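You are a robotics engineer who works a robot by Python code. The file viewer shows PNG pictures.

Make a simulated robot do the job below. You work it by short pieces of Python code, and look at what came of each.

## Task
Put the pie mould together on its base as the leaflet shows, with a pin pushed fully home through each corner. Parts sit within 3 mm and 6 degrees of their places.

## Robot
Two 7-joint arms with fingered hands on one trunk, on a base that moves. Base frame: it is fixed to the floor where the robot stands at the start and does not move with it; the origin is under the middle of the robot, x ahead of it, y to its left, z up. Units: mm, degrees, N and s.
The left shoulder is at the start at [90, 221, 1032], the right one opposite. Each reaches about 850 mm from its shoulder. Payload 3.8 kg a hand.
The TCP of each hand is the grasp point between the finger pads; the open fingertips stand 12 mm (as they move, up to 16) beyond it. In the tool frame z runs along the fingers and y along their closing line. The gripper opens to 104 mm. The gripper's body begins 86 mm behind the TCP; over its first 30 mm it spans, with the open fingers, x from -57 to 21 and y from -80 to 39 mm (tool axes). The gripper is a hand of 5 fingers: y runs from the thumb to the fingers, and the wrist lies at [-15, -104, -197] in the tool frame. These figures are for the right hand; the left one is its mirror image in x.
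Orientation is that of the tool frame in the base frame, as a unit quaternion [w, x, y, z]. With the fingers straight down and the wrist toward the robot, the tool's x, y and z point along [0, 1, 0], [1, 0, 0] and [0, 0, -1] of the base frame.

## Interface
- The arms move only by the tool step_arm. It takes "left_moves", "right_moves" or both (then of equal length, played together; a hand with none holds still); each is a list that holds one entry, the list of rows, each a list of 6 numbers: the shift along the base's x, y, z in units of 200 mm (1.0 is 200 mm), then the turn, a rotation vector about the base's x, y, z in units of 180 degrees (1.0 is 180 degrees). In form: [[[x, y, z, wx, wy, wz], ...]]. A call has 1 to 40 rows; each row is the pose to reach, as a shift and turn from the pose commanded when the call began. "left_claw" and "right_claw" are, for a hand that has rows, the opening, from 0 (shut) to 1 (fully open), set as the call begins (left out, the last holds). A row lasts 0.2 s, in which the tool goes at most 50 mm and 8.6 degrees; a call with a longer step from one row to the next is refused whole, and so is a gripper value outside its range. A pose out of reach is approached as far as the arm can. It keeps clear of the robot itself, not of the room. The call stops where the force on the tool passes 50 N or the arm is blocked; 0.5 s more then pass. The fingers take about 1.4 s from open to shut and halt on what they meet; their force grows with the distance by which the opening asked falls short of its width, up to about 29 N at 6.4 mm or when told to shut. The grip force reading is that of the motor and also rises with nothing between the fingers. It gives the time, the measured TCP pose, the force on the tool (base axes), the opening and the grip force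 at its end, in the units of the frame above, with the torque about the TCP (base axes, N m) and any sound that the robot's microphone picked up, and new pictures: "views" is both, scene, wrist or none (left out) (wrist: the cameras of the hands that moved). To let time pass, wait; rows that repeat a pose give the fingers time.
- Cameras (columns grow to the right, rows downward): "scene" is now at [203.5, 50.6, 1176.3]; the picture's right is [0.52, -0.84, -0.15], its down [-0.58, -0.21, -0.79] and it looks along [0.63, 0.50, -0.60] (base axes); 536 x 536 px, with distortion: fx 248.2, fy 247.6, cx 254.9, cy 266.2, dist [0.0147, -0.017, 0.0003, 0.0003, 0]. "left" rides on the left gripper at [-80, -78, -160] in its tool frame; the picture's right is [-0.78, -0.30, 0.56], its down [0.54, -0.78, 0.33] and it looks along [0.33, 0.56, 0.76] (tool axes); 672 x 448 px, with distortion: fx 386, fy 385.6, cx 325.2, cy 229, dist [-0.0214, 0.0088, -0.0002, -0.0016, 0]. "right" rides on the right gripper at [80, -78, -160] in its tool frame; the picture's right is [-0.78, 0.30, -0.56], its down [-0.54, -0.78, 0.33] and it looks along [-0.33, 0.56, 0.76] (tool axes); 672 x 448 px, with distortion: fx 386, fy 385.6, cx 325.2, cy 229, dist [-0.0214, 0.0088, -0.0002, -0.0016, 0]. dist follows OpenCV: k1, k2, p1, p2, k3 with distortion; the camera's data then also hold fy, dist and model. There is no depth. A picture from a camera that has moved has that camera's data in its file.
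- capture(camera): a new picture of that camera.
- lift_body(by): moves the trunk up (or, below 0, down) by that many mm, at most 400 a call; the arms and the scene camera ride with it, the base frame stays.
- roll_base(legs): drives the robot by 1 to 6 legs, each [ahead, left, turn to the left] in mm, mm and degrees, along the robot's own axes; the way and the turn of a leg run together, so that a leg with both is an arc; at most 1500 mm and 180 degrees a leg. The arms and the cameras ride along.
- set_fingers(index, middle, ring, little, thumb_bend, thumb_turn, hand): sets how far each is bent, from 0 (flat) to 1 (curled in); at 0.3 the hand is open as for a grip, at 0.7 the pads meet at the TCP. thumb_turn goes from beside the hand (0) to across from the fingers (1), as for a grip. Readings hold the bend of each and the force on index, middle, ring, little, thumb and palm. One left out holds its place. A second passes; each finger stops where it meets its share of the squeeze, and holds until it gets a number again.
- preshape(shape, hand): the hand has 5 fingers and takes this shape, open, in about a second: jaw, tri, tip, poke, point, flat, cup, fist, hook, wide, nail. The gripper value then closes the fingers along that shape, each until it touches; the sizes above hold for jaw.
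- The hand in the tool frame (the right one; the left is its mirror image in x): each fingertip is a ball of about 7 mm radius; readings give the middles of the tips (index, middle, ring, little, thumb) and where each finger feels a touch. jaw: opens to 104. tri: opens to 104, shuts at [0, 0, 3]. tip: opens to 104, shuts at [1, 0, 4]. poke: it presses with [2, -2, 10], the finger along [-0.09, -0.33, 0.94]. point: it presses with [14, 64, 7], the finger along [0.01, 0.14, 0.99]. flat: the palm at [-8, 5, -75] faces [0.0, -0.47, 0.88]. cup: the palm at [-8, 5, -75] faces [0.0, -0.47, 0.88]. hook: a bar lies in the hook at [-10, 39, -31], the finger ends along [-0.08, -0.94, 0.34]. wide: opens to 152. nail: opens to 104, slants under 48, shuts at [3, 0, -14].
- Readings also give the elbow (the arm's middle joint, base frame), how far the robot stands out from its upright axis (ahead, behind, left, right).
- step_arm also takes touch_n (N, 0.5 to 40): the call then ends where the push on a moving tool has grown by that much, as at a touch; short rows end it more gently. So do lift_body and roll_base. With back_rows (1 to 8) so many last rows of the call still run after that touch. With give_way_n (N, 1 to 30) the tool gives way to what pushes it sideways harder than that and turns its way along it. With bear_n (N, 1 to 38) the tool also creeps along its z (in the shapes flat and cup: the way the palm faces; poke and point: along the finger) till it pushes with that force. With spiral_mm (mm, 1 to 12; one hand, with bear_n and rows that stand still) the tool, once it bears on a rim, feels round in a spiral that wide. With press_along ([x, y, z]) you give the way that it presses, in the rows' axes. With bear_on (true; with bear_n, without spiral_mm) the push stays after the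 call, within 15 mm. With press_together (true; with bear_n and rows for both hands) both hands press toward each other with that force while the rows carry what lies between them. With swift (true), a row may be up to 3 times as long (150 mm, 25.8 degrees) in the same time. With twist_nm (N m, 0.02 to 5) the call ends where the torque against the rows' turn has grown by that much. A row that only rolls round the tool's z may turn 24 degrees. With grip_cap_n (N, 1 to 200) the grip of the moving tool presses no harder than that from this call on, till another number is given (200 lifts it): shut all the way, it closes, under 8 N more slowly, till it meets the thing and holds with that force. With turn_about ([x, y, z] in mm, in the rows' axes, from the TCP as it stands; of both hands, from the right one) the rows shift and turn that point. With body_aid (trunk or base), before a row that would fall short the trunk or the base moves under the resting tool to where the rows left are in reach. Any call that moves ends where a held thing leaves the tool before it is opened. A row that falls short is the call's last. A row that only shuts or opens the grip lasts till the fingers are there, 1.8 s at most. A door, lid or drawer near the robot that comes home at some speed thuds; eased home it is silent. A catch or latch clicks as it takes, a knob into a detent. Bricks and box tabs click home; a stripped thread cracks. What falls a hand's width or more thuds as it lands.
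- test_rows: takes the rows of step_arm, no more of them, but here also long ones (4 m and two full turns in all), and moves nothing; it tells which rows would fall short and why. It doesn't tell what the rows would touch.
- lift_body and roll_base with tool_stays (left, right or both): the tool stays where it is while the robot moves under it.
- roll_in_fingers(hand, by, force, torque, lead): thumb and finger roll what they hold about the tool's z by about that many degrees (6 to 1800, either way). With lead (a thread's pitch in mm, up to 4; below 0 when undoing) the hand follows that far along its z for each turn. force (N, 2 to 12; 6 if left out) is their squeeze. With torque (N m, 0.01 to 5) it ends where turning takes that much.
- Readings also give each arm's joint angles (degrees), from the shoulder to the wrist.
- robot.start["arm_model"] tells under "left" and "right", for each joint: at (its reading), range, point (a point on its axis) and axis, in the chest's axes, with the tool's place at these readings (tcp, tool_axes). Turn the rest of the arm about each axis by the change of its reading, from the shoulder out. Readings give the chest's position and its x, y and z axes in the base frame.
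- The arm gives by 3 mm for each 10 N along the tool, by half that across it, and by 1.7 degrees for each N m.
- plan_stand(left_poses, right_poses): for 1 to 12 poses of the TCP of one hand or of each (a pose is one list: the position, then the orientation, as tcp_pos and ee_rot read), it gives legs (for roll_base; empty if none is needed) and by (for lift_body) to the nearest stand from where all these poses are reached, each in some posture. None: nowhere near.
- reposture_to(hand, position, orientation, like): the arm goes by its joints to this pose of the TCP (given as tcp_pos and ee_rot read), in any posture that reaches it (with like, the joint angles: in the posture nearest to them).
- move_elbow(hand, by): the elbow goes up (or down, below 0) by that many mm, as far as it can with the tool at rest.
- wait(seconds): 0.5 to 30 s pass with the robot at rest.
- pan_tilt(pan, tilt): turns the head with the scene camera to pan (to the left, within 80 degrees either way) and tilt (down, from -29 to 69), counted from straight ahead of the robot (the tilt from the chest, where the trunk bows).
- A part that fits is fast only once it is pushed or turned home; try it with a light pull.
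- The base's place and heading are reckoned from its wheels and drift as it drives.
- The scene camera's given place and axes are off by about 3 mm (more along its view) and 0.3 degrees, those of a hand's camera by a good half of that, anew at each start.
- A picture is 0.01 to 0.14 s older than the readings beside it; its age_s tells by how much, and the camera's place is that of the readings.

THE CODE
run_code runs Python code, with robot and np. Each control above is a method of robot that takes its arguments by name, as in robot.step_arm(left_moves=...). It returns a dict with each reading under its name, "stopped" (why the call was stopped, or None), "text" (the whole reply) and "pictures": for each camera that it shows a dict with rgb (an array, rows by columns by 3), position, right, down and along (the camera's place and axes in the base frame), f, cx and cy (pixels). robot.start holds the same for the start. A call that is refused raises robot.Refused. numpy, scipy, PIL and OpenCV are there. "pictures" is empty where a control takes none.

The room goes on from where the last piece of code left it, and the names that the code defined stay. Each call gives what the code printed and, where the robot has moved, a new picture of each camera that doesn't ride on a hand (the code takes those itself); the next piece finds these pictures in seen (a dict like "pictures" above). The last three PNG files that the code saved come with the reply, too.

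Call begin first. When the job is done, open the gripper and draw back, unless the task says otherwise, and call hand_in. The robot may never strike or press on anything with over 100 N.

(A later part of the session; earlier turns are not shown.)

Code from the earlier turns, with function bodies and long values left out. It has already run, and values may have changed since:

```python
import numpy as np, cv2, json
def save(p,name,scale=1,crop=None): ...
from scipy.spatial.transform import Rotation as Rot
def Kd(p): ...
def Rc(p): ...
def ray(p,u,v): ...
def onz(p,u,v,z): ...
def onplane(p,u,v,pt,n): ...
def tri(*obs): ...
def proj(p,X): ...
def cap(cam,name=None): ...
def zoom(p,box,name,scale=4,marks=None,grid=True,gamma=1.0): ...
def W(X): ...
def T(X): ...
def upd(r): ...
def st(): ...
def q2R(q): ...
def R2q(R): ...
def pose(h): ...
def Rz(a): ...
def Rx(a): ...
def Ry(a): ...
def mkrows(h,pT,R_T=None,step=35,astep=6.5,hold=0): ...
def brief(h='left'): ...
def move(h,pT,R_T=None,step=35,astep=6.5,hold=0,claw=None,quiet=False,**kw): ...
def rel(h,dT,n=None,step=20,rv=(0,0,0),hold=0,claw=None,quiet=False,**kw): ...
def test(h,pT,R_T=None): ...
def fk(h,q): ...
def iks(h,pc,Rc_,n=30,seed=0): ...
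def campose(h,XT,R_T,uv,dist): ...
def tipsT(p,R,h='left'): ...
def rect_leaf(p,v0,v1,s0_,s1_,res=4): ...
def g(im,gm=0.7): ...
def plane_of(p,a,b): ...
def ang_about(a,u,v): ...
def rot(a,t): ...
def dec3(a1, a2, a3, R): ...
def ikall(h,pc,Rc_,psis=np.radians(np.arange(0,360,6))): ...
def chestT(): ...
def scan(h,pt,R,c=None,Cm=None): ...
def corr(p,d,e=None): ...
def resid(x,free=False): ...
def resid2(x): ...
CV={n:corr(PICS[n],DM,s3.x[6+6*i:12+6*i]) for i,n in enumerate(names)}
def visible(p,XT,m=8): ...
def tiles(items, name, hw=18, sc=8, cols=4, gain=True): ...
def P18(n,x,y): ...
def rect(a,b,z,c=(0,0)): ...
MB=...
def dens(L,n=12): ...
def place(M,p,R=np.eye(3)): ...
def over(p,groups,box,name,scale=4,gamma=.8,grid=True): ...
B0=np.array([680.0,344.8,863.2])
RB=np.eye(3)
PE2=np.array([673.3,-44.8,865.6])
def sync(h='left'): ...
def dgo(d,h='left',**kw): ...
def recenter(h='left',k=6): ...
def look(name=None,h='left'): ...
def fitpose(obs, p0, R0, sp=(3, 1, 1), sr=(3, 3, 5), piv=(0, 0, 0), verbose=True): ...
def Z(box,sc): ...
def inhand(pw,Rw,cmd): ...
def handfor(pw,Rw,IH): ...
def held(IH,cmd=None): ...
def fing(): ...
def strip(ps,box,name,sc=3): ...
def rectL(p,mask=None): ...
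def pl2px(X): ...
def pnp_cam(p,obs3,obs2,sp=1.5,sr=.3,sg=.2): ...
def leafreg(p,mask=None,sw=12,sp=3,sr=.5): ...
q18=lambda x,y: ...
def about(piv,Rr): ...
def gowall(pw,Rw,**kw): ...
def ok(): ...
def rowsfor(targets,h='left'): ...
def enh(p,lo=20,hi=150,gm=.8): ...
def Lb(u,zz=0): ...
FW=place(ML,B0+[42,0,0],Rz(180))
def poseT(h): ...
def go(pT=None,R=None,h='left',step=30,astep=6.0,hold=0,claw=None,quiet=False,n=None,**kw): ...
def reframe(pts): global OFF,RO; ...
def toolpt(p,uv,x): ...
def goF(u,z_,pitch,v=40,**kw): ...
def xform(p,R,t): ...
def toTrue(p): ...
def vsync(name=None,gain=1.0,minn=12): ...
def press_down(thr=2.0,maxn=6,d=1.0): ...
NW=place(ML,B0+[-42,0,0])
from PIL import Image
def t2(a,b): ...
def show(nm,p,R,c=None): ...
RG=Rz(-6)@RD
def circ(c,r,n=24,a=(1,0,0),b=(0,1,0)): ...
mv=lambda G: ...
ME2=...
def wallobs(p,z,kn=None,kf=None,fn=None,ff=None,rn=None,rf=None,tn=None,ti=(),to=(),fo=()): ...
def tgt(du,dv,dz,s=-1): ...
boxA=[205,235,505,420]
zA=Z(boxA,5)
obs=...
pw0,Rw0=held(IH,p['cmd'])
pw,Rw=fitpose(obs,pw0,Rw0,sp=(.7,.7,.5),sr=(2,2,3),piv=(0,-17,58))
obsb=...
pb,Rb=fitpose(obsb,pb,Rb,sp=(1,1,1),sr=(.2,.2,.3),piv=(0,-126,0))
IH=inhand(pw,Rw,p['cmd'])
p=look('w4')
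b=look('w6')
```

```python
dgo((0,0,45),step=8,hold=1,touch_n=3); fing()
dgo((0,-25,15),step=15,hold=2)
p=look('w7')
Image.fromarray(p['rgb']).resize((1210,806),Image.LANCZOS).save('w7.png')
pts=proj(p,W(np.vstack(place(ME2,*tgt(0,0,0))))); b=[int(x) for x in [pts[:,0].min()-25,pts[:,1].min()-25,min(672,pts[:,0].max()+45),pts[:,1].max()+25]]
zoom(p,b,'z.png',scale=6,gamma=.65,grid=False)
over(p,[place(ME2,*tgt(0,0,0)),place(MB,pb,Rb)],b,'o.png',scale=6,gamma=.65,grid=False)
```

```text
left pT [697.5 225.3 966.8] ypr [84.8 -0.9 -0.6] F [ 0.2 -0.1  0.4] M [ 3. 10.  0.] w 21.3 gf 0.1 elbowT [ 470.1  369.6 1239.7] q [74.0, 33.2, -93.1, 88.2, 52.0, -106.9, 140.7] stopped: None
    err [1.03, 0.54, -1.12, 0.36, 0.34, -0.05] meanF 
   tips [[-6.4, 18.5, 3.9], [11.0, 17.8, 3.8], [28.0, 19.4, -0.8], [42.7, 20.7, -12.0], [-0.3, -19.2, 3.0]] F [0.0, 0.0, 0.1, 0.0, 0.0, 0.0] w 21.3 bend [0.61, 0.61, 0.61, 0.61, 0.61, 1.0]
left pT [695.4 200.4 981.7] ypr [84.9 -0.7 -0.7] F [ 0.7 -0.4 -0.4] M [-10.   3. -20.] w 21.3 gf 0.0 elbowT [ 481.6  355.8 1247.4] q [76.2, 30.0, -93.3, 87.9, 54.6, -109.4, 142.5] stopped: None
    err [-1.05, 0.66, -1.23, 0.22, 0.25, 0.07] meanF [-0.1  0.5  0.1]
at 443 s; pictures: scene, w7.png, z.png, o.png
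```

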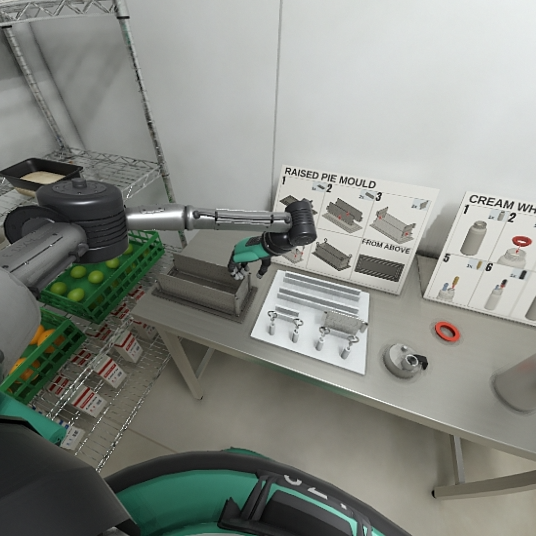

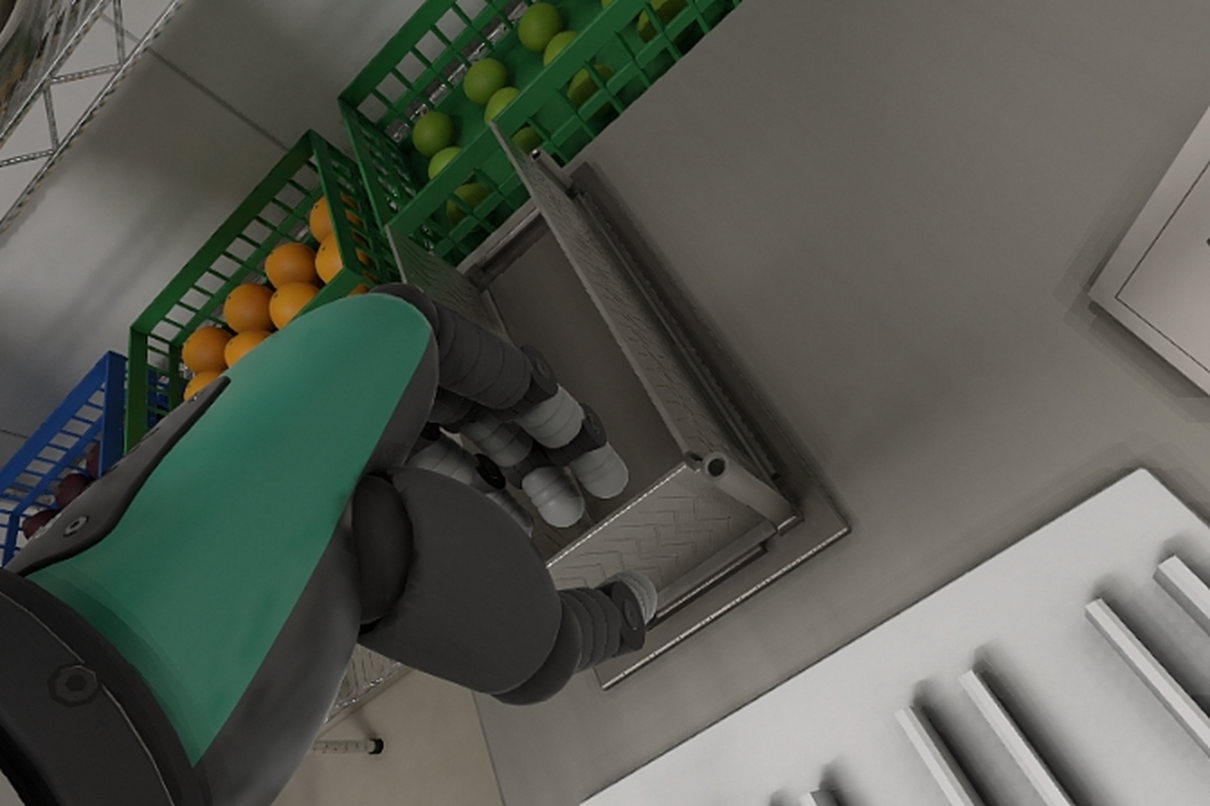

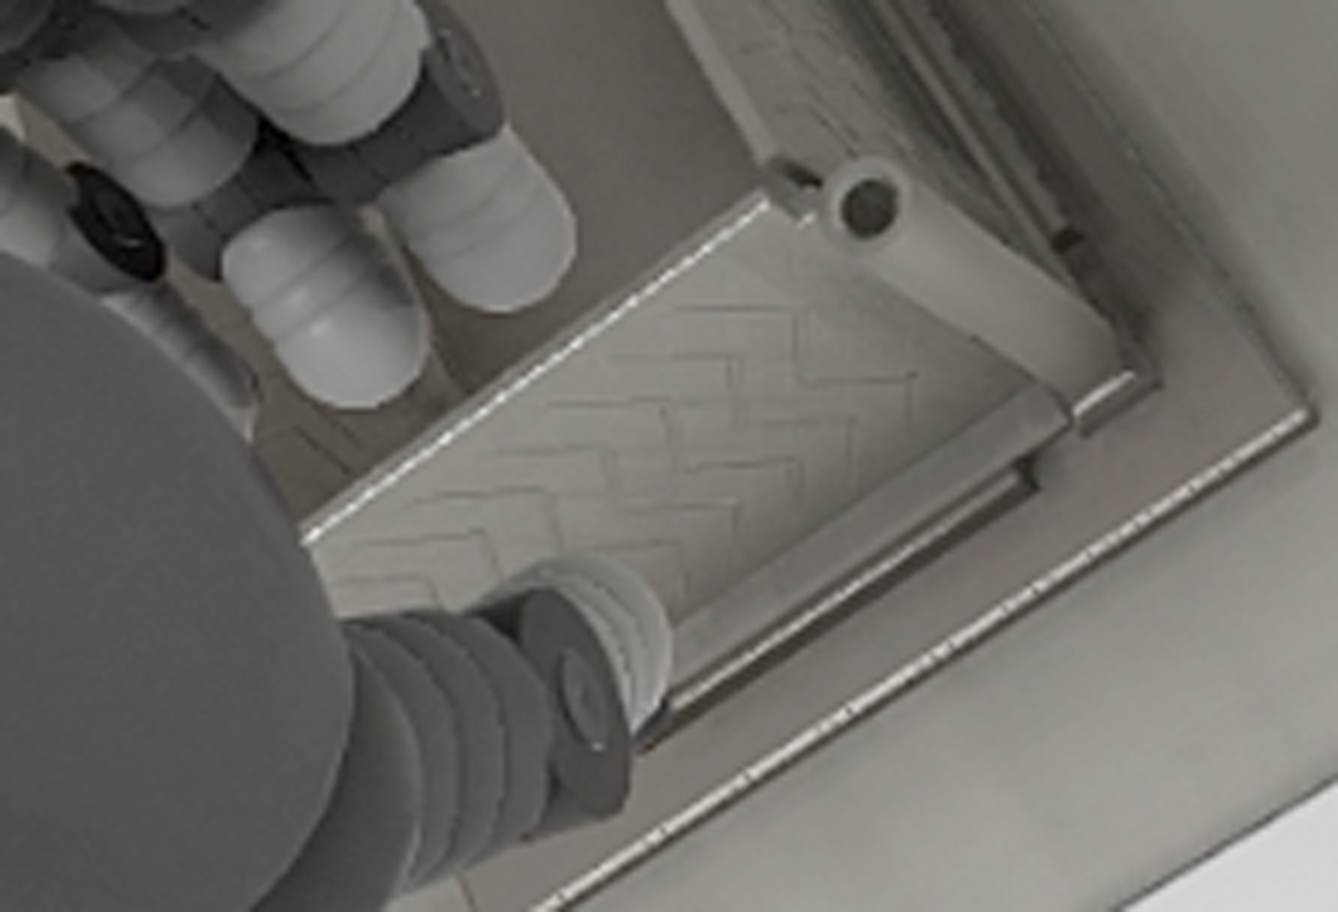

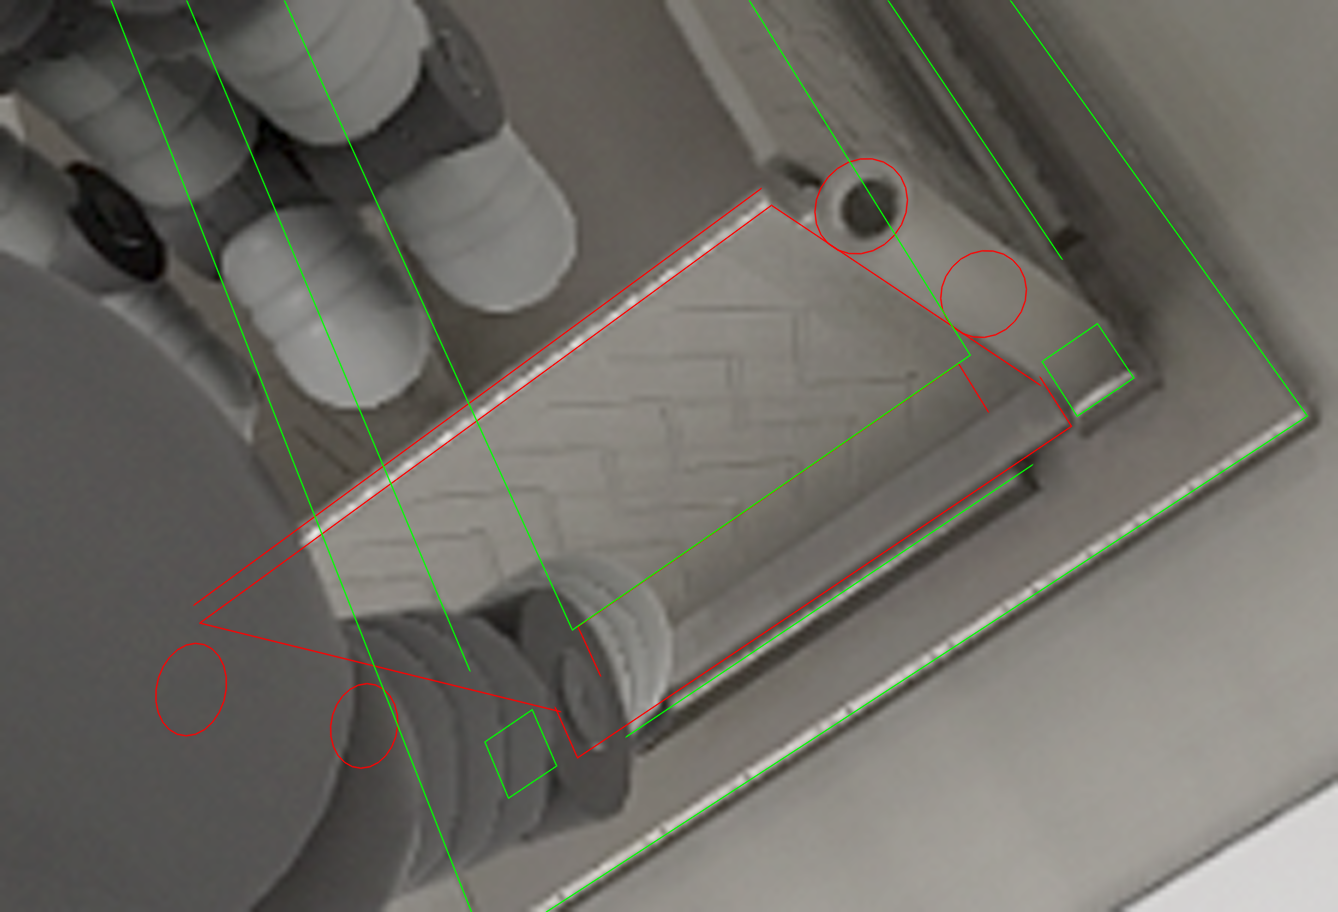

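```python
go((695,200,1040),None,step=20,quiet=True)
go((675,60,1050),RG,step=25,astep=6,claw=0.22,hold=2)
p=vsync('x0')
for n in ['rk6','rk7','c2','k4']: print(n,T(CV[n]['position']),T(CV[n]['along']))
ims=[np.array(Image.fromarray(CV[n]['rgb'])) for n in ['rk6','rk7','c2','k4']]
Image.fromarray(np.vstack([np.hstack(ims[:2]),np.hstack(ims[2:])])).save('m.png')
```

```text
left pT [ 674.5   59.5 1047.8] ypr [-5.7 -0.2  0.3] F [ 0.4 -0.7 -0.4] M [27. 54. 30.] w 21.3 gf 0.2 elbowT [ 473.4  389.9 1322.4] q [94.5, 37.3, -105.6, 114.7, 48.8, -68.4, 83.2] stopped: None
    err [-0.54, -0.46, -2.15, 0.29, -0.19, 0.31] meanF [ 0.2 -0.5  0.2]
leafreg n 34 rms 0.08 cam [-0.62, -1.62, -2.06, 0.32, -0.19, 0.16] tcp [-0.27, -0.47, -1.34, 0.32, -0.19, 0.16]
rk6 [ 518.8 -100.6 1182.2] [ 0.6  0.3 -0.8]
rk7 [ 519.7   29.2 1181.8] [ 0.6  0.3 -0.8]
c2 [ 631.6  231.8 1181.7] [ 0.4 -0.5 -0.8]
k4 [ 606.   -78.2 1210.9] [ 0.6  0.3 -0.8]
at 448 s; pictures: scene, m.png
```

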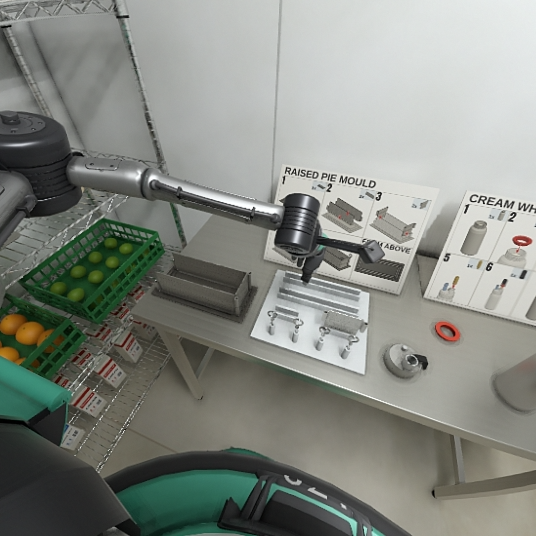

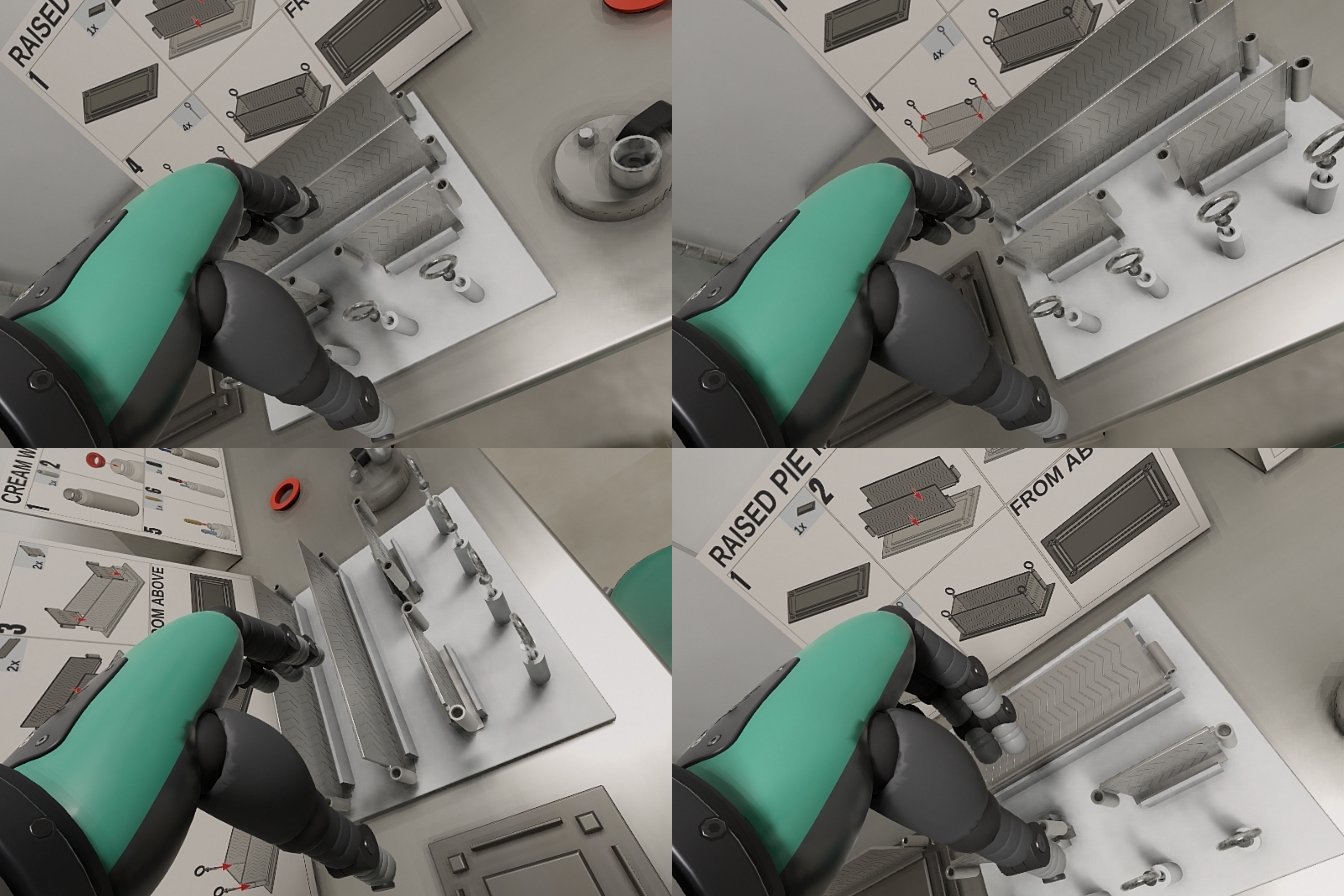

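```python
go((675.3,-61.8,1000),RG,step=25,hold=2,claw=0.25)
p=vsync('x1')
go((675.3,-61.8,960),RG,hold=2,touch_n=4)
p=vsync('x2')
r=go((675.3,-61.8,925.6),RG,hold=2,touch_n=2); fing()
p=vsync('x3')
box=[270,230,480,440]
over(CV['x3'],[place(ME2,PE2)],box,'o.png',scale=5)
```

```text
left pT [674.9 -60.9 999.4] ypr [-6.2 -0.3 -0.2] F [0.4 0.3 1. ] M [13.  7.  0.] w 24.3 gf 0.0 elbowT [ 512.3  278.4 1287.2] q [87.6, 13.6, -105.5, 97.1, 45.6, -70.3, 90.6] stopped: None
    err [-0.35, 0.9, -0.56, -0.22, -0.25, -0.17] meanF [-0.  -0.3 -0. ]
leafreg n 34 rms 0.07 cam [-1.49, 1.6, -0.97, -0.18, -0.37, -0.32] tcp [-0.05, 0.59, -0.63, -0.18, -0.37, -0.32]
left pT [674.7 -62.6 959.6] ypr [-5.9  0.1 -0.2] F [ 0.  -0.2  0.1] M [ -6. -19. -20.] w 24.3 gf 0.1 elbowT [ 509.9  267.2 1271.2] q [83.1, 11.9, -108.1, 93.0, 41.4, -67.3, 92.3] stopped: None
    err [-0.59, -0.81, -0.36, -0.15, 0.07, 0.15] meanF [ 0.1  0.2 -0.1]
leafreg n 30 rms 0.11 cam [0.3, 0.01, 1.05, -0.21, 0.04, -0.02] tcp [0.21, -0.61, 0.72, -0.21, 0.04, -0.02]
left pT [674.6 -60.9 925.2] ypr [-6.   0.3  0.2] F [-0.6 -0.6 -0.9] M [-13.  25.   0.] w 24.3 gf 0.0 elbowT [ 507.2  261.3 1252.5] q [80.6, 10.2, -110.8, 89.5, 39.1, -64.8, 93.8] stopped: None
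    err [-0.71, 0.9, -0.36, 0.23, 0.32, -0.01] meanF [-0.1 -0.5  0.3]
   tips [[-6.4, 18.5, 3.9], [10.0, 19.8, 3.6], [27.5, 21.3, -0.1], [42.7, 22.1, -12.1], [0.9, -21.7, 2.6]] F [0.0, 0.0, 0.1, 0.0, 0.1, 0.0] w 24.3 bend [0.6, 0.6, 0.6, 0.6, 0.6, 1.0]
leafreg n 22 rms 0.10 cam [0.39, -0.44, -0.23, 0.28, 0.27, -0.02] tcp [-0.34, 0.33, -0.27, 0.28, 0.27, -0.02]
at 454 s; pictures: scene, o.png
```

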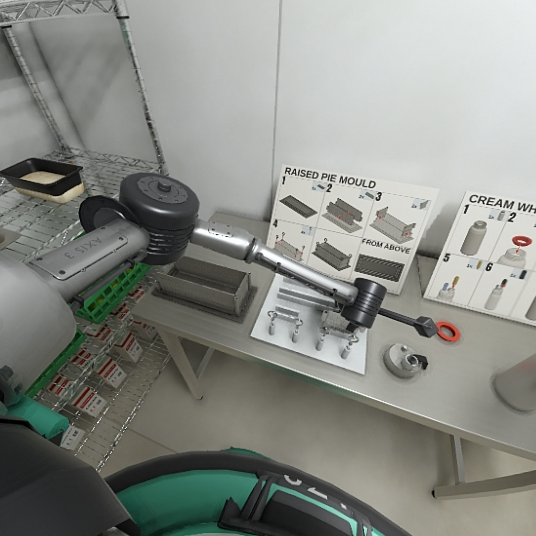

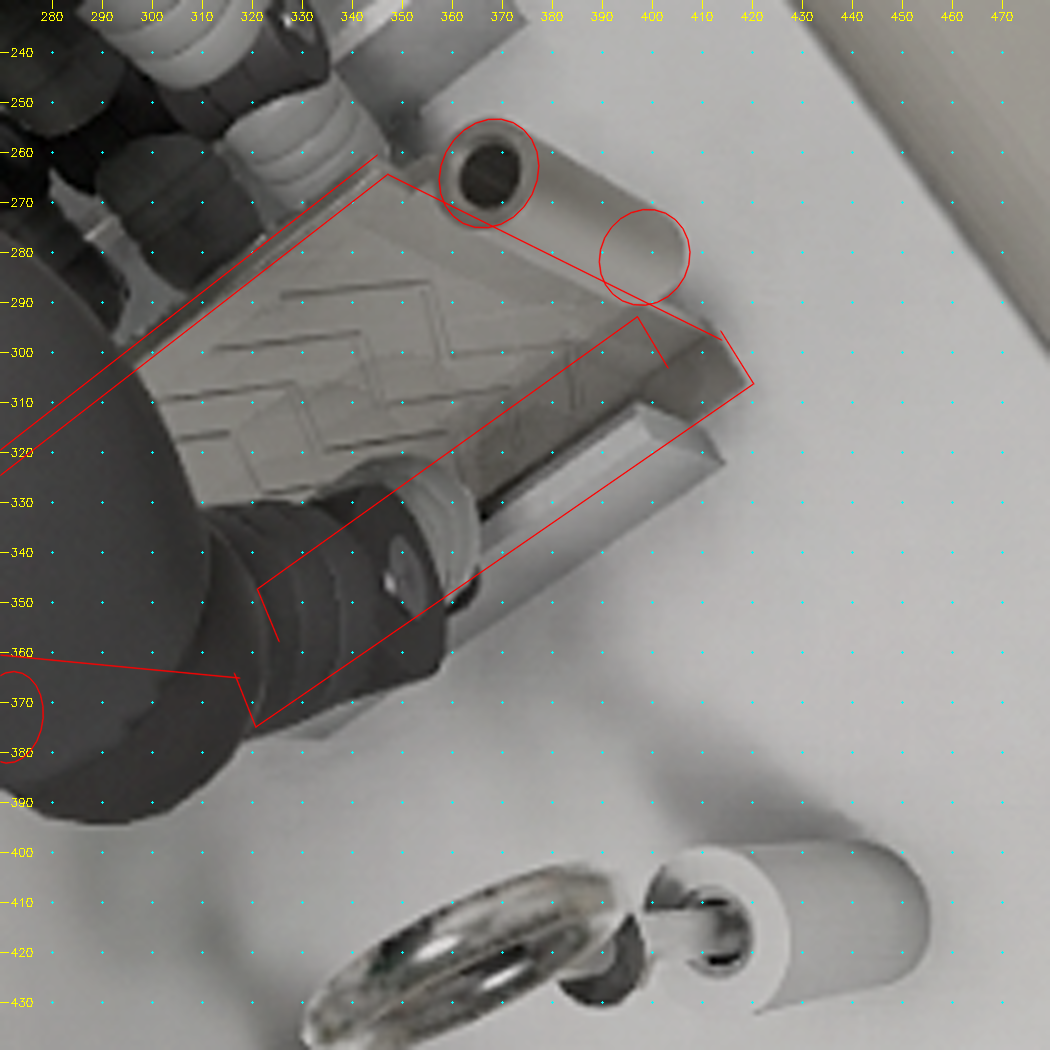

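```python
r=go(hold=8,claw=0.0,grip_cap_n=9); fing()
upd(robot.wait(seconds=1.0)); fing(); assert ok()
dgo((0,0,8),n=2,hold=2); fing(); assert ok()
upd(robot.wait(seconds=3)); fing()
dgo((0,0,20),n=3,hold=2); fing(); a=look('x4')
upd(robot.wait(seconds=6)); fing(); b=look('x5')
upd(robot.wait(seconds=6)); fing(); c=look('x6')
strip([a,b,c],[300,240,430,390],'s.png',sc=4)
boxA=[205,235,505,420]
zoom(c,boxA,'z.png',scale=5,gamma=0.75,grid=False)
```

```text
left pT [674.9 -60.7 925.4] ypr [-6.   0.2  0.2] F [ 0.1 -0.1  0.5] M [  4. -22. -30.] w 0.0 gf 9.1 elbowT [ 507.2  261.3 1252.5] q [80.6, 10.2, -110.8, 89.5, 39.1, -64.8, 93.8] stopped: None
    err [-0.1, 0.8, 0.11, -0.09, -0.11, 0.01] meanF [0.2 0.1 0.1]
   tips [[-6.1, 4.5, 4.1], [11.5, 4.5, 3.3], [28.4, 1.3, 1.5], [43.5, 0.8, -11.8], [0.5, -9.8, 2.6]] F [5.0, 0.8, 1.7, 0.0, 7.5, 0.0] w 0.0 bend [0.7, 0.71, 0.71, 0.72, 0.68, 1.0]
   tips [[-6.1, 4.5, 4.1], [11.5, 4.5, 3.3], [28.4, 1.3, 1.5], [43.5, 0.8, -11.8], [0.5, -9.8, 2.6]] F [5.0, 0.7, 1.7, 0.0, 7.5, 0.0] w 0.0 bend [0.7, 0.71, 0.71, 0.72, 0.68, 1.0]
left pT [673.8 -61.9 933.5] ypr [-6.   0.2  0.2] F [ 0.7 -0.2 -0.7] M [-35. -10. -10.] w 0.0 gf 8.9 elbowT [ 508.6  264.1 1256.8] q [81.3, 10.6, -110.2, 90.4, 39.7, -65.5, 93.4] stopped: None
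    err [-1.2, -0.43, 0.21, -0.09, -0.11, 0.01] meanF [-0.1  0.2 -0.9]
   tips [[-6.1, 4.5, 4.1], [11.5, 4.5, 3.3], [28.4, 1.3, 1.5], [43.5, 0.8, -11.8], [0.5, -9.8, 2.6]] F [5.2, 0.9, 1.6, 0.0, 7.5, 0.1] w 0.0 bend [0.7, 0.71, 0.71, 0.72, 0.68, 1.0]
   tips [[-6.1, 4.5, 4.1], [11.5, 4.5, 3.3], [28.0, 1.0, -0.4], [43.5, 0.8, -11.8], [0.5, -9.8, 2.6]] F [5.2, 1.3, 1.2, 0.1, 7.5, 0.0] w 0.0 bend [0.7, 0.71, 0.71, 0.72, 0.68, 1.0]
left pT [674.3 -62.8 953.8] ypr [-6.   0.2  0.2] F [-0.8 -0.1 -0.2] M [-40. -29.  20.] w 0.0 gf 9.0 elbowT [ 508.3  264.1 1270.1] q [82.9, 11.5, -108.5, 92.5, 41.5, -67.3, 92.3] stopped: None
    err [-0.63, -1.34, 0.51, -0.09, -0.11, 0.01] meanF [-0.3 -0.1 -1. ]
   tips [[-6.1, 4.5, 4.1], [11.5, 4.5, 3.3], [28.0, 1.0, -0.4], [43.5, 0.8, -11.8], [0.5, -9.8, 2.6]] F [5.3, 1.1, 1.1, 0.1, 7.5, 0.0] w 0.0 bend [0.7, 0.71, 0.71, 0.72, 0.68, 1.0]
   tips [[-7.0, 4.4, 5.2], [11.0, 3.5, 3.4], [28.0, 0.7, 1.2], [43.5, 0.8, -11.8], [0.5, -9.8, 2.6]] F [5.3, 0.8, 1.3, 0.0, 7.5, 0.0] w 0.0 bend [0.68, 0.71, 0.71, 0.72, 0.68, 1.0]
   tips [[-6.2, 3.8, 4.2], [11.0, 3.5, 3.4], [27.4, 0.3, 1.6], [43.5, 0.8, -11.8], [0.5, -9.8, 2.6]] F [4.8, 1.1, 1.1, 0.1, 7.0, 0.0] w 0.0 bend [0.7, 0.71, 0.71, 0.72, 0.68, 1.0]
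at 475 s; pictures: scene, s.png, z.png
```

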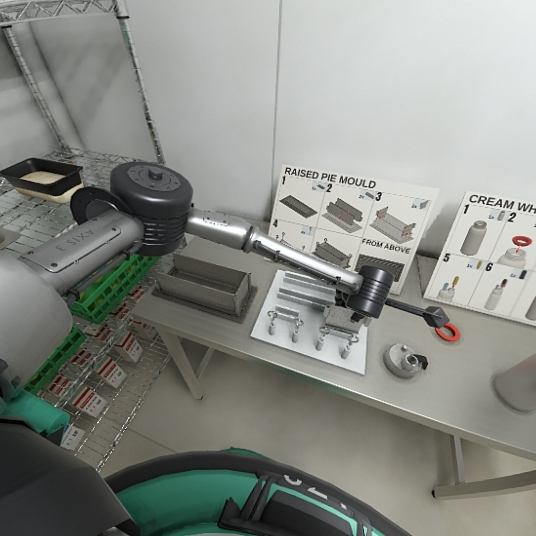

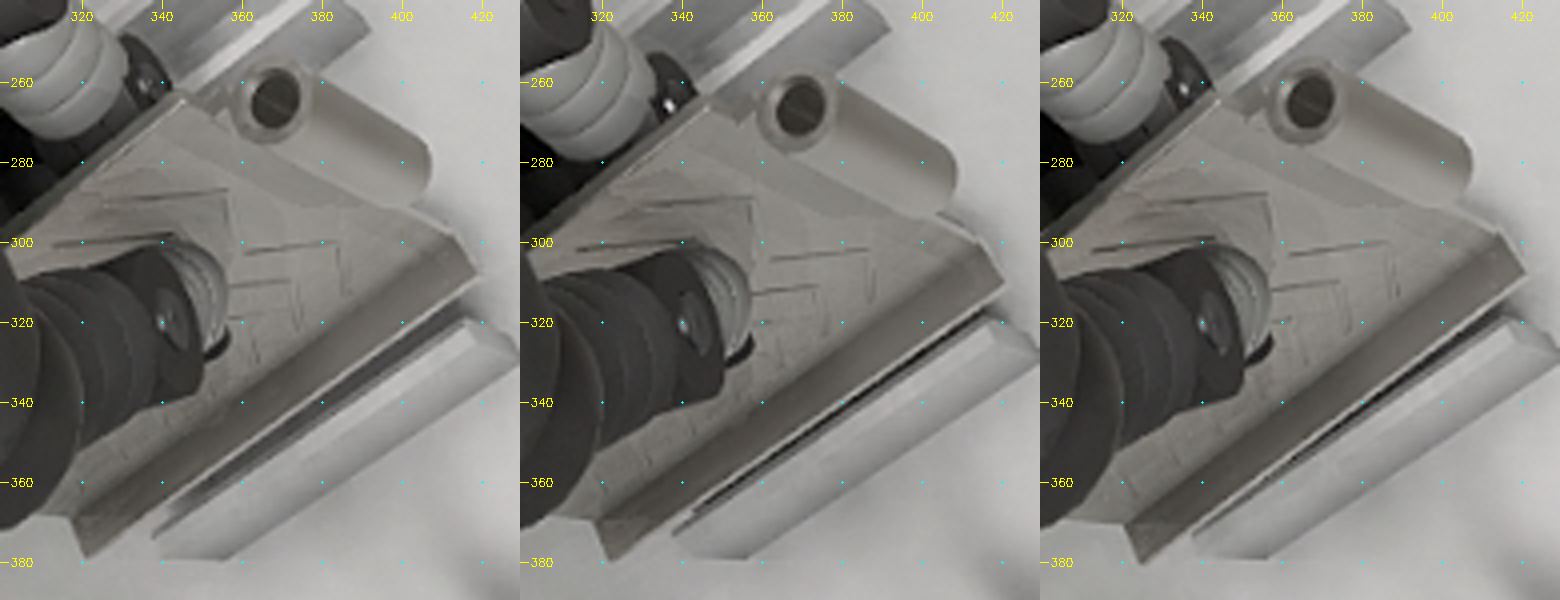

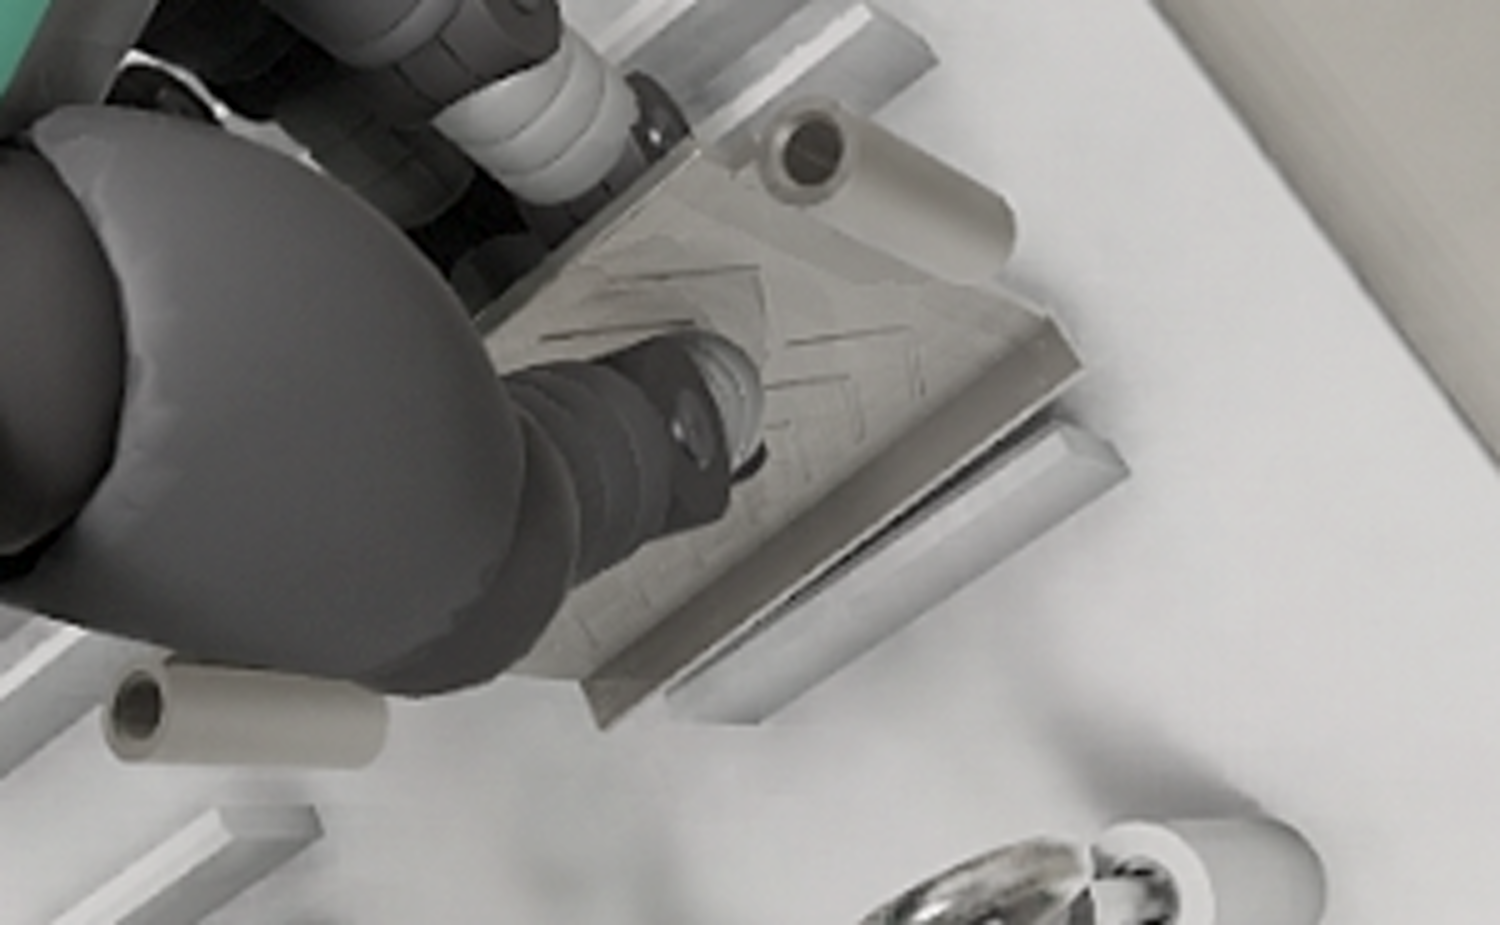

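```python
p=CV['x6'];zA=Z(boxA,5)
obs=wallobs(p,zA,kn=(806,152),kf=(133,712),fn=(1082,368),ff=(603,730),rn=(1047,316),rf=(581,683),tn=(692,145),ti=[(670,151),(480,314)],to=[(640,200),(500,328)])
pw,Rw=fitpose(obs,PE2+[0,0,28],np.eye(3),sp=(1,2,1.5),sr=(3,3,3),piv=(0,-17,58)); print(pw,Rot.from_matrix(Rw).as_euler('ZYX',degrees=True))
IH=inhand(pw,Rw,p['cmd']); print(IH)
over(p,[place(ME2,pw,Rw)],boxA,'o.png',scale=5,gamma=.75,grid=False)
tg=[handfor(pw+[0,0,90],Rw,IH),handfor((680,200,985),Rz(-30),IH),handfor((680,400,985),Rz(-90),IH),handfor((680,484,985),Rz(-90),IH),handfor((680,484,925),Rz(-90),IH),handfor((680,467,863),Rz(-90),IH)]
r=robot.test_rows(left_moves=[rowsfor(tg)]); print(r['text'])
for t in tg: print(t[0],'wrist',t[0]+t[1]@[15,-104,-197],'cam',t[0]+t[1]@[-80,-78,-160])
```

```text
dx [-0.43, 1.16, -1.32, -0.81, 1.14, 2.38] sd [0.3, 0.25, 0.56, 0.17, 0.2, 0.2] res [-2.5, -1.8, -0.8, -0.8, 0.5, -1.5, -1.0, 0.2, 1.5, 1.0, -0.0, 0.5, 1.2, 0.0, 1.2, 1.1, 2.2, -0.4]
[671.  -44.5 892.1] [ 2.4  1.2 -0.8]
(array([16.2, -5.4, 61.4]), array([[ 0.1,  1. ,  0. ],
       [ 1. , -0.1,  0. ],
       [ 0. ,  0. , -1. ]]))
every row is in reach
left fingertips at the last pose, as now bent (base frame): [[489.0, 635.0, 921.0], [506.0, 639.0, 922.0], [521.0, 645.0, 924.0], [537.0, 646.0, 938.0], [493.0, 650.0, 922.0]]
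[ 675.   -61.5 1043.3] wrist [ 574.   -36.6 1240.9] cam [ 589.8 -133.6 1203.4]
[ 672.7  183.5 1046.1] wrist [ 596.   258.1 1242. ] cam [ 558.3  167.9 1203.4]
[ 662.   398.  1046.1] wrist [ 688.4  501.8 1242. ] cam [ 591.3  489.3 1203.4]
[ 662.   482.  1046.1] wrist [ 688.4  585.8 1242. ] cam [ 591.3  573.3 1203.4]
[662.  482.  986.1] wrist [ 688.4  585.8 1182. ] cam [ 591.3  573.3 1143.4]
[662.  465.  924.1] wrist [ 688.4  568.8 1120. ] cam [ 591.3  556.3 1081.4]
at 475 s; pictures: scene, o.png
```

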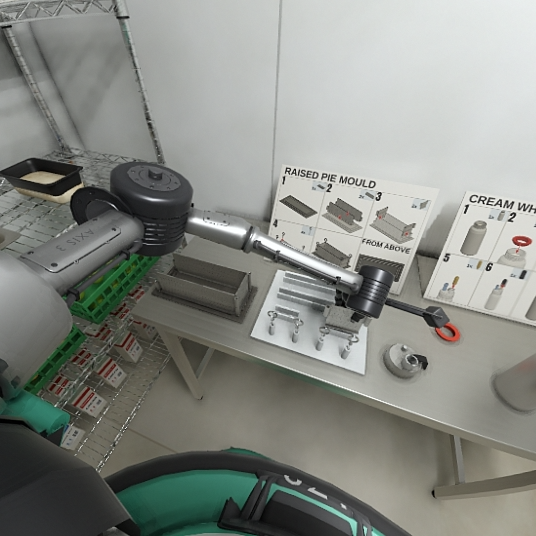

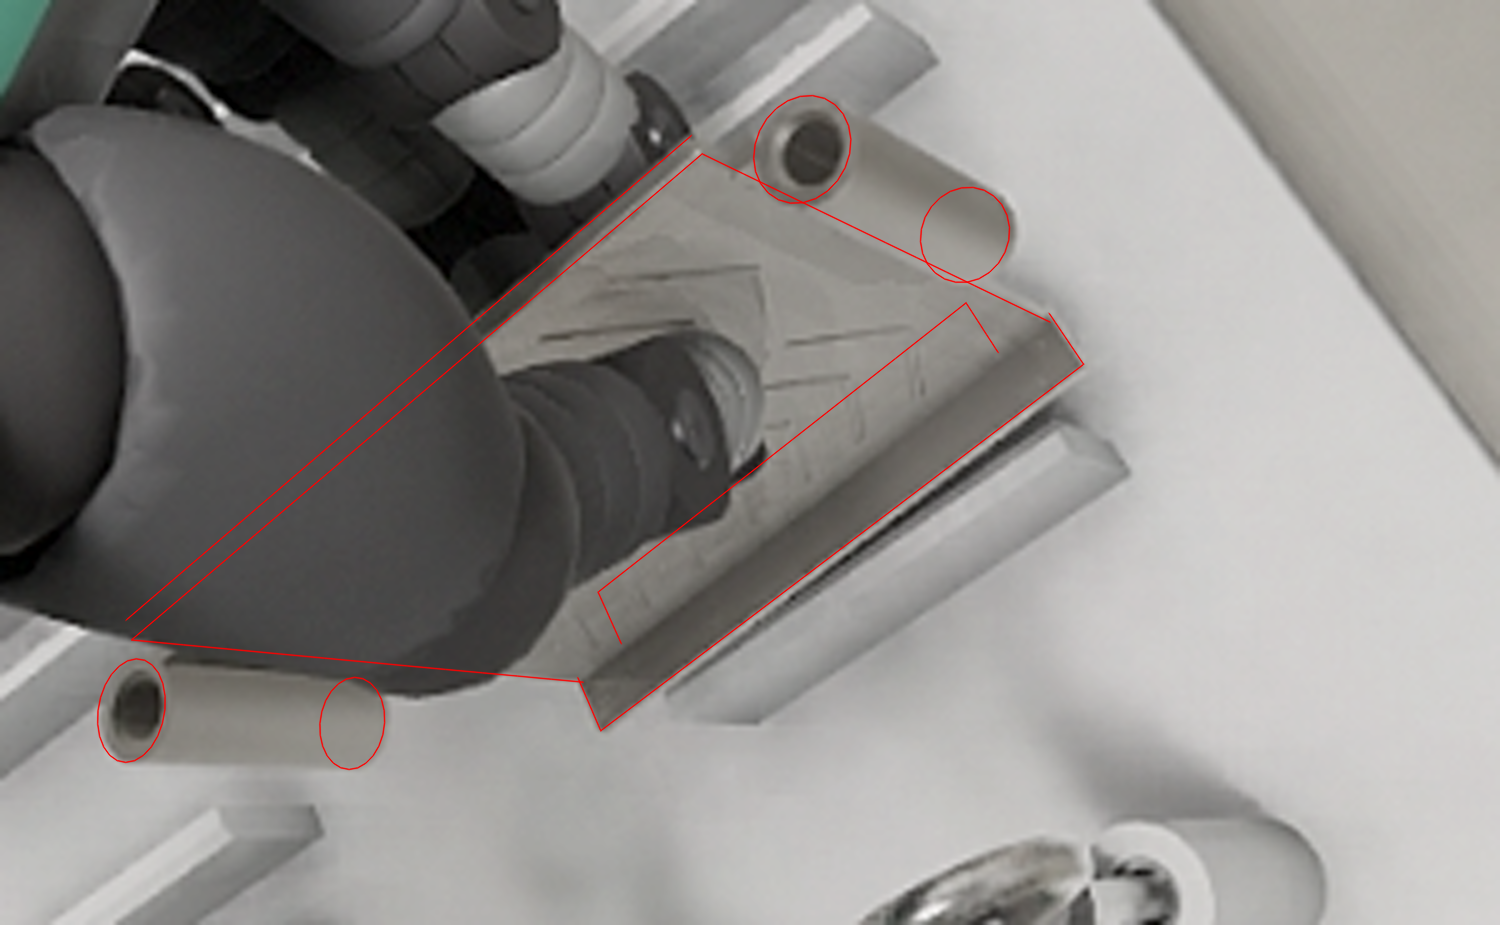

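```python
gowall(pw+[0,0,85],Rw,step=15); fing(); assert ok()
gowall((690,200,978),Rz(-30),step=20,astep=4); fing(); assert ok()
gowall((690,400,978),Rz(-90),step=20,astep=4.5); fing(); assert ok()
gowall((680,478,965),Rz(-90),step=15,hold=2,touch_n=4); fing()
upd(robot.pan_tilt(pan=45,tilt=35))
p=look('y0')
Image.fromarray(p['rgb']).resize((1210,806),Image.LANCZOS).save('y0.png')
s=cap('scene','sy');Image.fromarray(s['rgb']).resize((1072,1072),Image.LANCZOS).save('sy.png')
```

```text
left pT [ 674.5  -61.1 1040.1] ypr [-5.8  0.2  0.2] F [ 0.4  0.3 -0.3] M [-10.   3. -30.] w 0.0 gf 9.4 elbowT [ 511.6  278.5 1311.6] q [91.7, 14.4, -103.1, 99.1, 50.8, -73.0, 88.7] stopped: None
    err [-0.46, 0.4, 1.81, -0.09, -0.11, 0.17] meanF 
   tips [[-6.2, 3.8, 4.2], [11.0, 3.5, 3.4], [27.4, 0.3, 1.6], [43.5, 0.8, -11.8], [0.5, -9.8, 2.6]] F [4.9, 0.9, 1.0, 0.1, 6.9, 0.0] w 0.0 bend [0.7, 0.71, 0.71, 0.72, 0.68, 1.0]
left pT [ 683.6  184.5 1039.4] ypr [-38.1  -0.9   0.7] F [0.1 0.7 0.5] M [-10.   3.   0.] w 0.0 gf 9.5 elbowT [ 380.2  481.2 1328.4] q [99.3, 62.6, -113.3, 113.1, 74.5, -37.6, 19.2] stopped: None
    err [0.82, 1.01, 0.38, -0.47, 0.15, 0.32] meanF 
   tips [[-6.2, 3.8, 4.2], [11.0, 3.5, 3.4], [27.4, 0.3, 1.6], [43.5, 0.8, -11.8], [0.5, -9.8, 2.6]] F [4.8, 1.1, 1.1, 0.1, 7.0, 0.0] w 0.0 bend [0.7, 0.71, 0.71, 0.72, 0.68, 1.0]
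left pT [ 672.7  399.8 1040.9] ypr [-98.2  -1.1   1.4] F [-0.8  0.5 -1.4] M [-48.  15.  20.] w 0.0 gf 9.1 elbowT [ 377.5  484.6 1307.3] q [89.0, 63.5, -102.2, 65.6, 133.3, -83.0, -104.1] stopped: None
    err [0.68, 1.79, 1.8, -0.43, -0.11, 0.18] meanF 
   tips [[-6.2, 3.8, 4.2], [10.8, 3.4, 3.4], [28.5, 1.1, 1.0], [43.5, 0.8, -11.8], [0.5, -9.8, 2.6]] F [5.2, 0.9, 0.9, 0.0, 6.9, 0.0] w 0.0 bend [0.7, 0.71, 0.71, 0.72, 0.69, 1.0]
left pT [ 661.5  475.5 1025.7] ypr [-98.2  -0.9   1.3] F [ 0.1  0.3 -1. ] M [-4. 22. 20.] w 0.0 gf 9.0 elbowT [ 384.3  479.4 1294.5] q [84.5, 61.6, -99.8, 48.9, 133.2, -91.4, -116.1] stopped: None
    err [-0.53, -0.5, -0.39, -0.19, -0.05, 0.18] meanF [ 0.2  0.3 -0.8]
   tips [[-6.2, 3.8, 4.2], [10.8, 3.4, 3.4], [28.5, 1.1, 1.0], [43.5, 0.8, -11.8], [0.5, -9.8, 2.6]] F [5.0, 0.8, 1.1, 0.0, 6.7, 0.1] w 0.0 bend [0.7, 0.71, 0.71, 0.72, 0.68, 1.0]
at 488 s; pictures: scene, y0.png, sy.png
```

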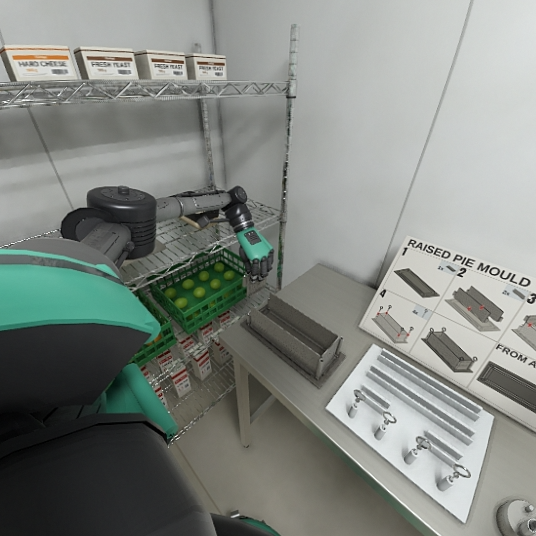

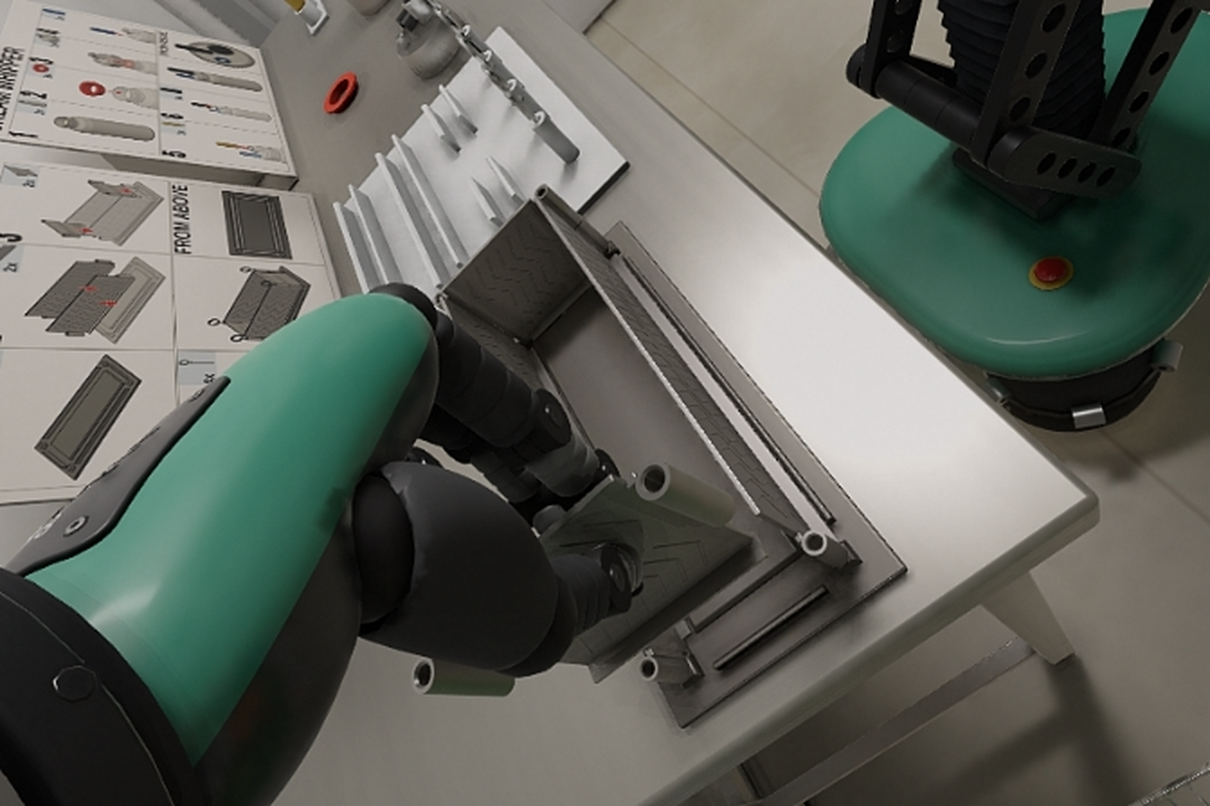

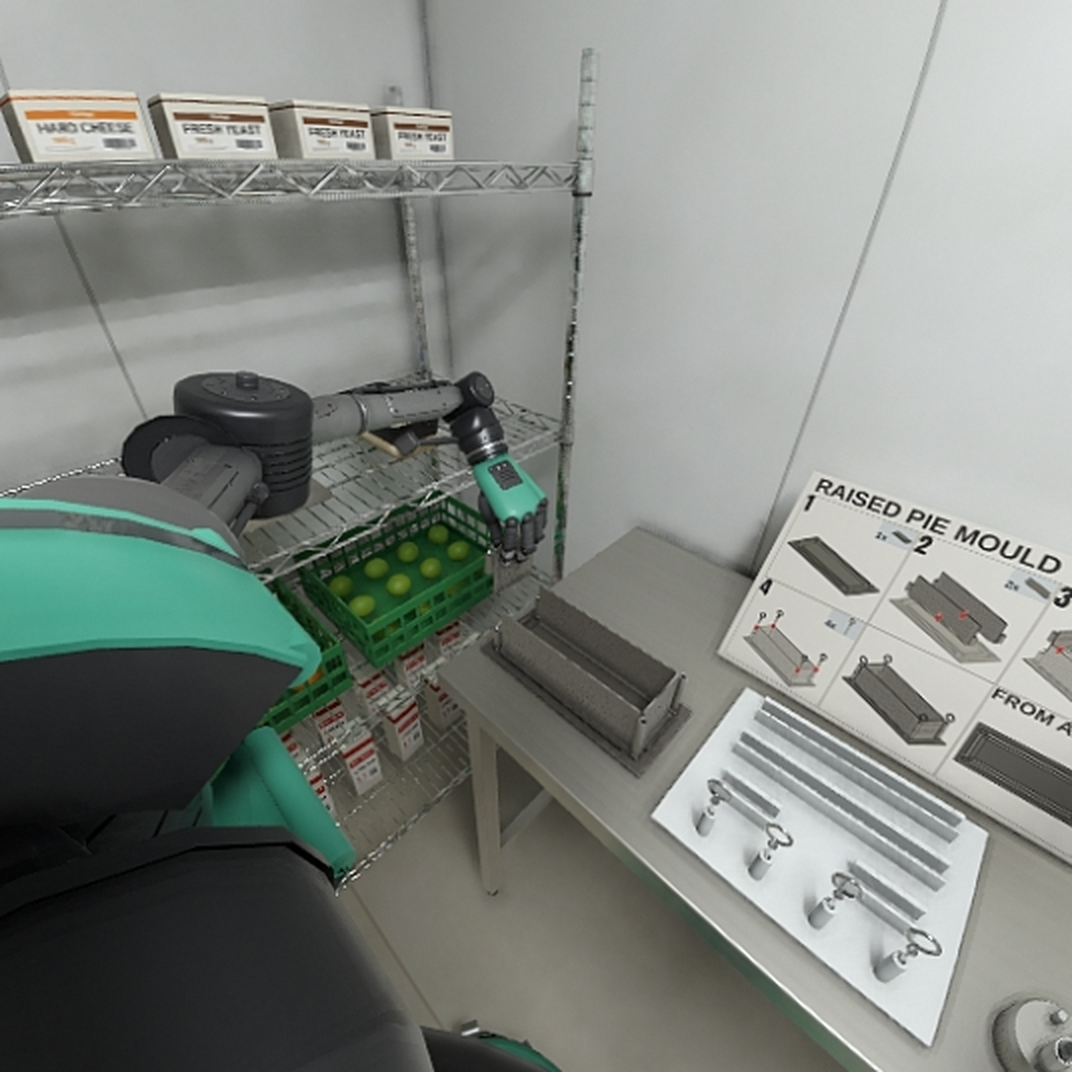

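```python
boxA=[215,240,515,420]
zoom(p,boxA,'z.png',scale=5,gamma=0.6,grid=False)
over(p,[place(ME2,*held(IH)),place(MB,B0,RB),FW+NW,place(ME2,B0+[0,-122,0],Rz(90))],[215,90,515,420],'o.png',scale=3.6,gamma=.6,grid=False)
```

```text
at 488 s; pictures: z.png, o.png
```

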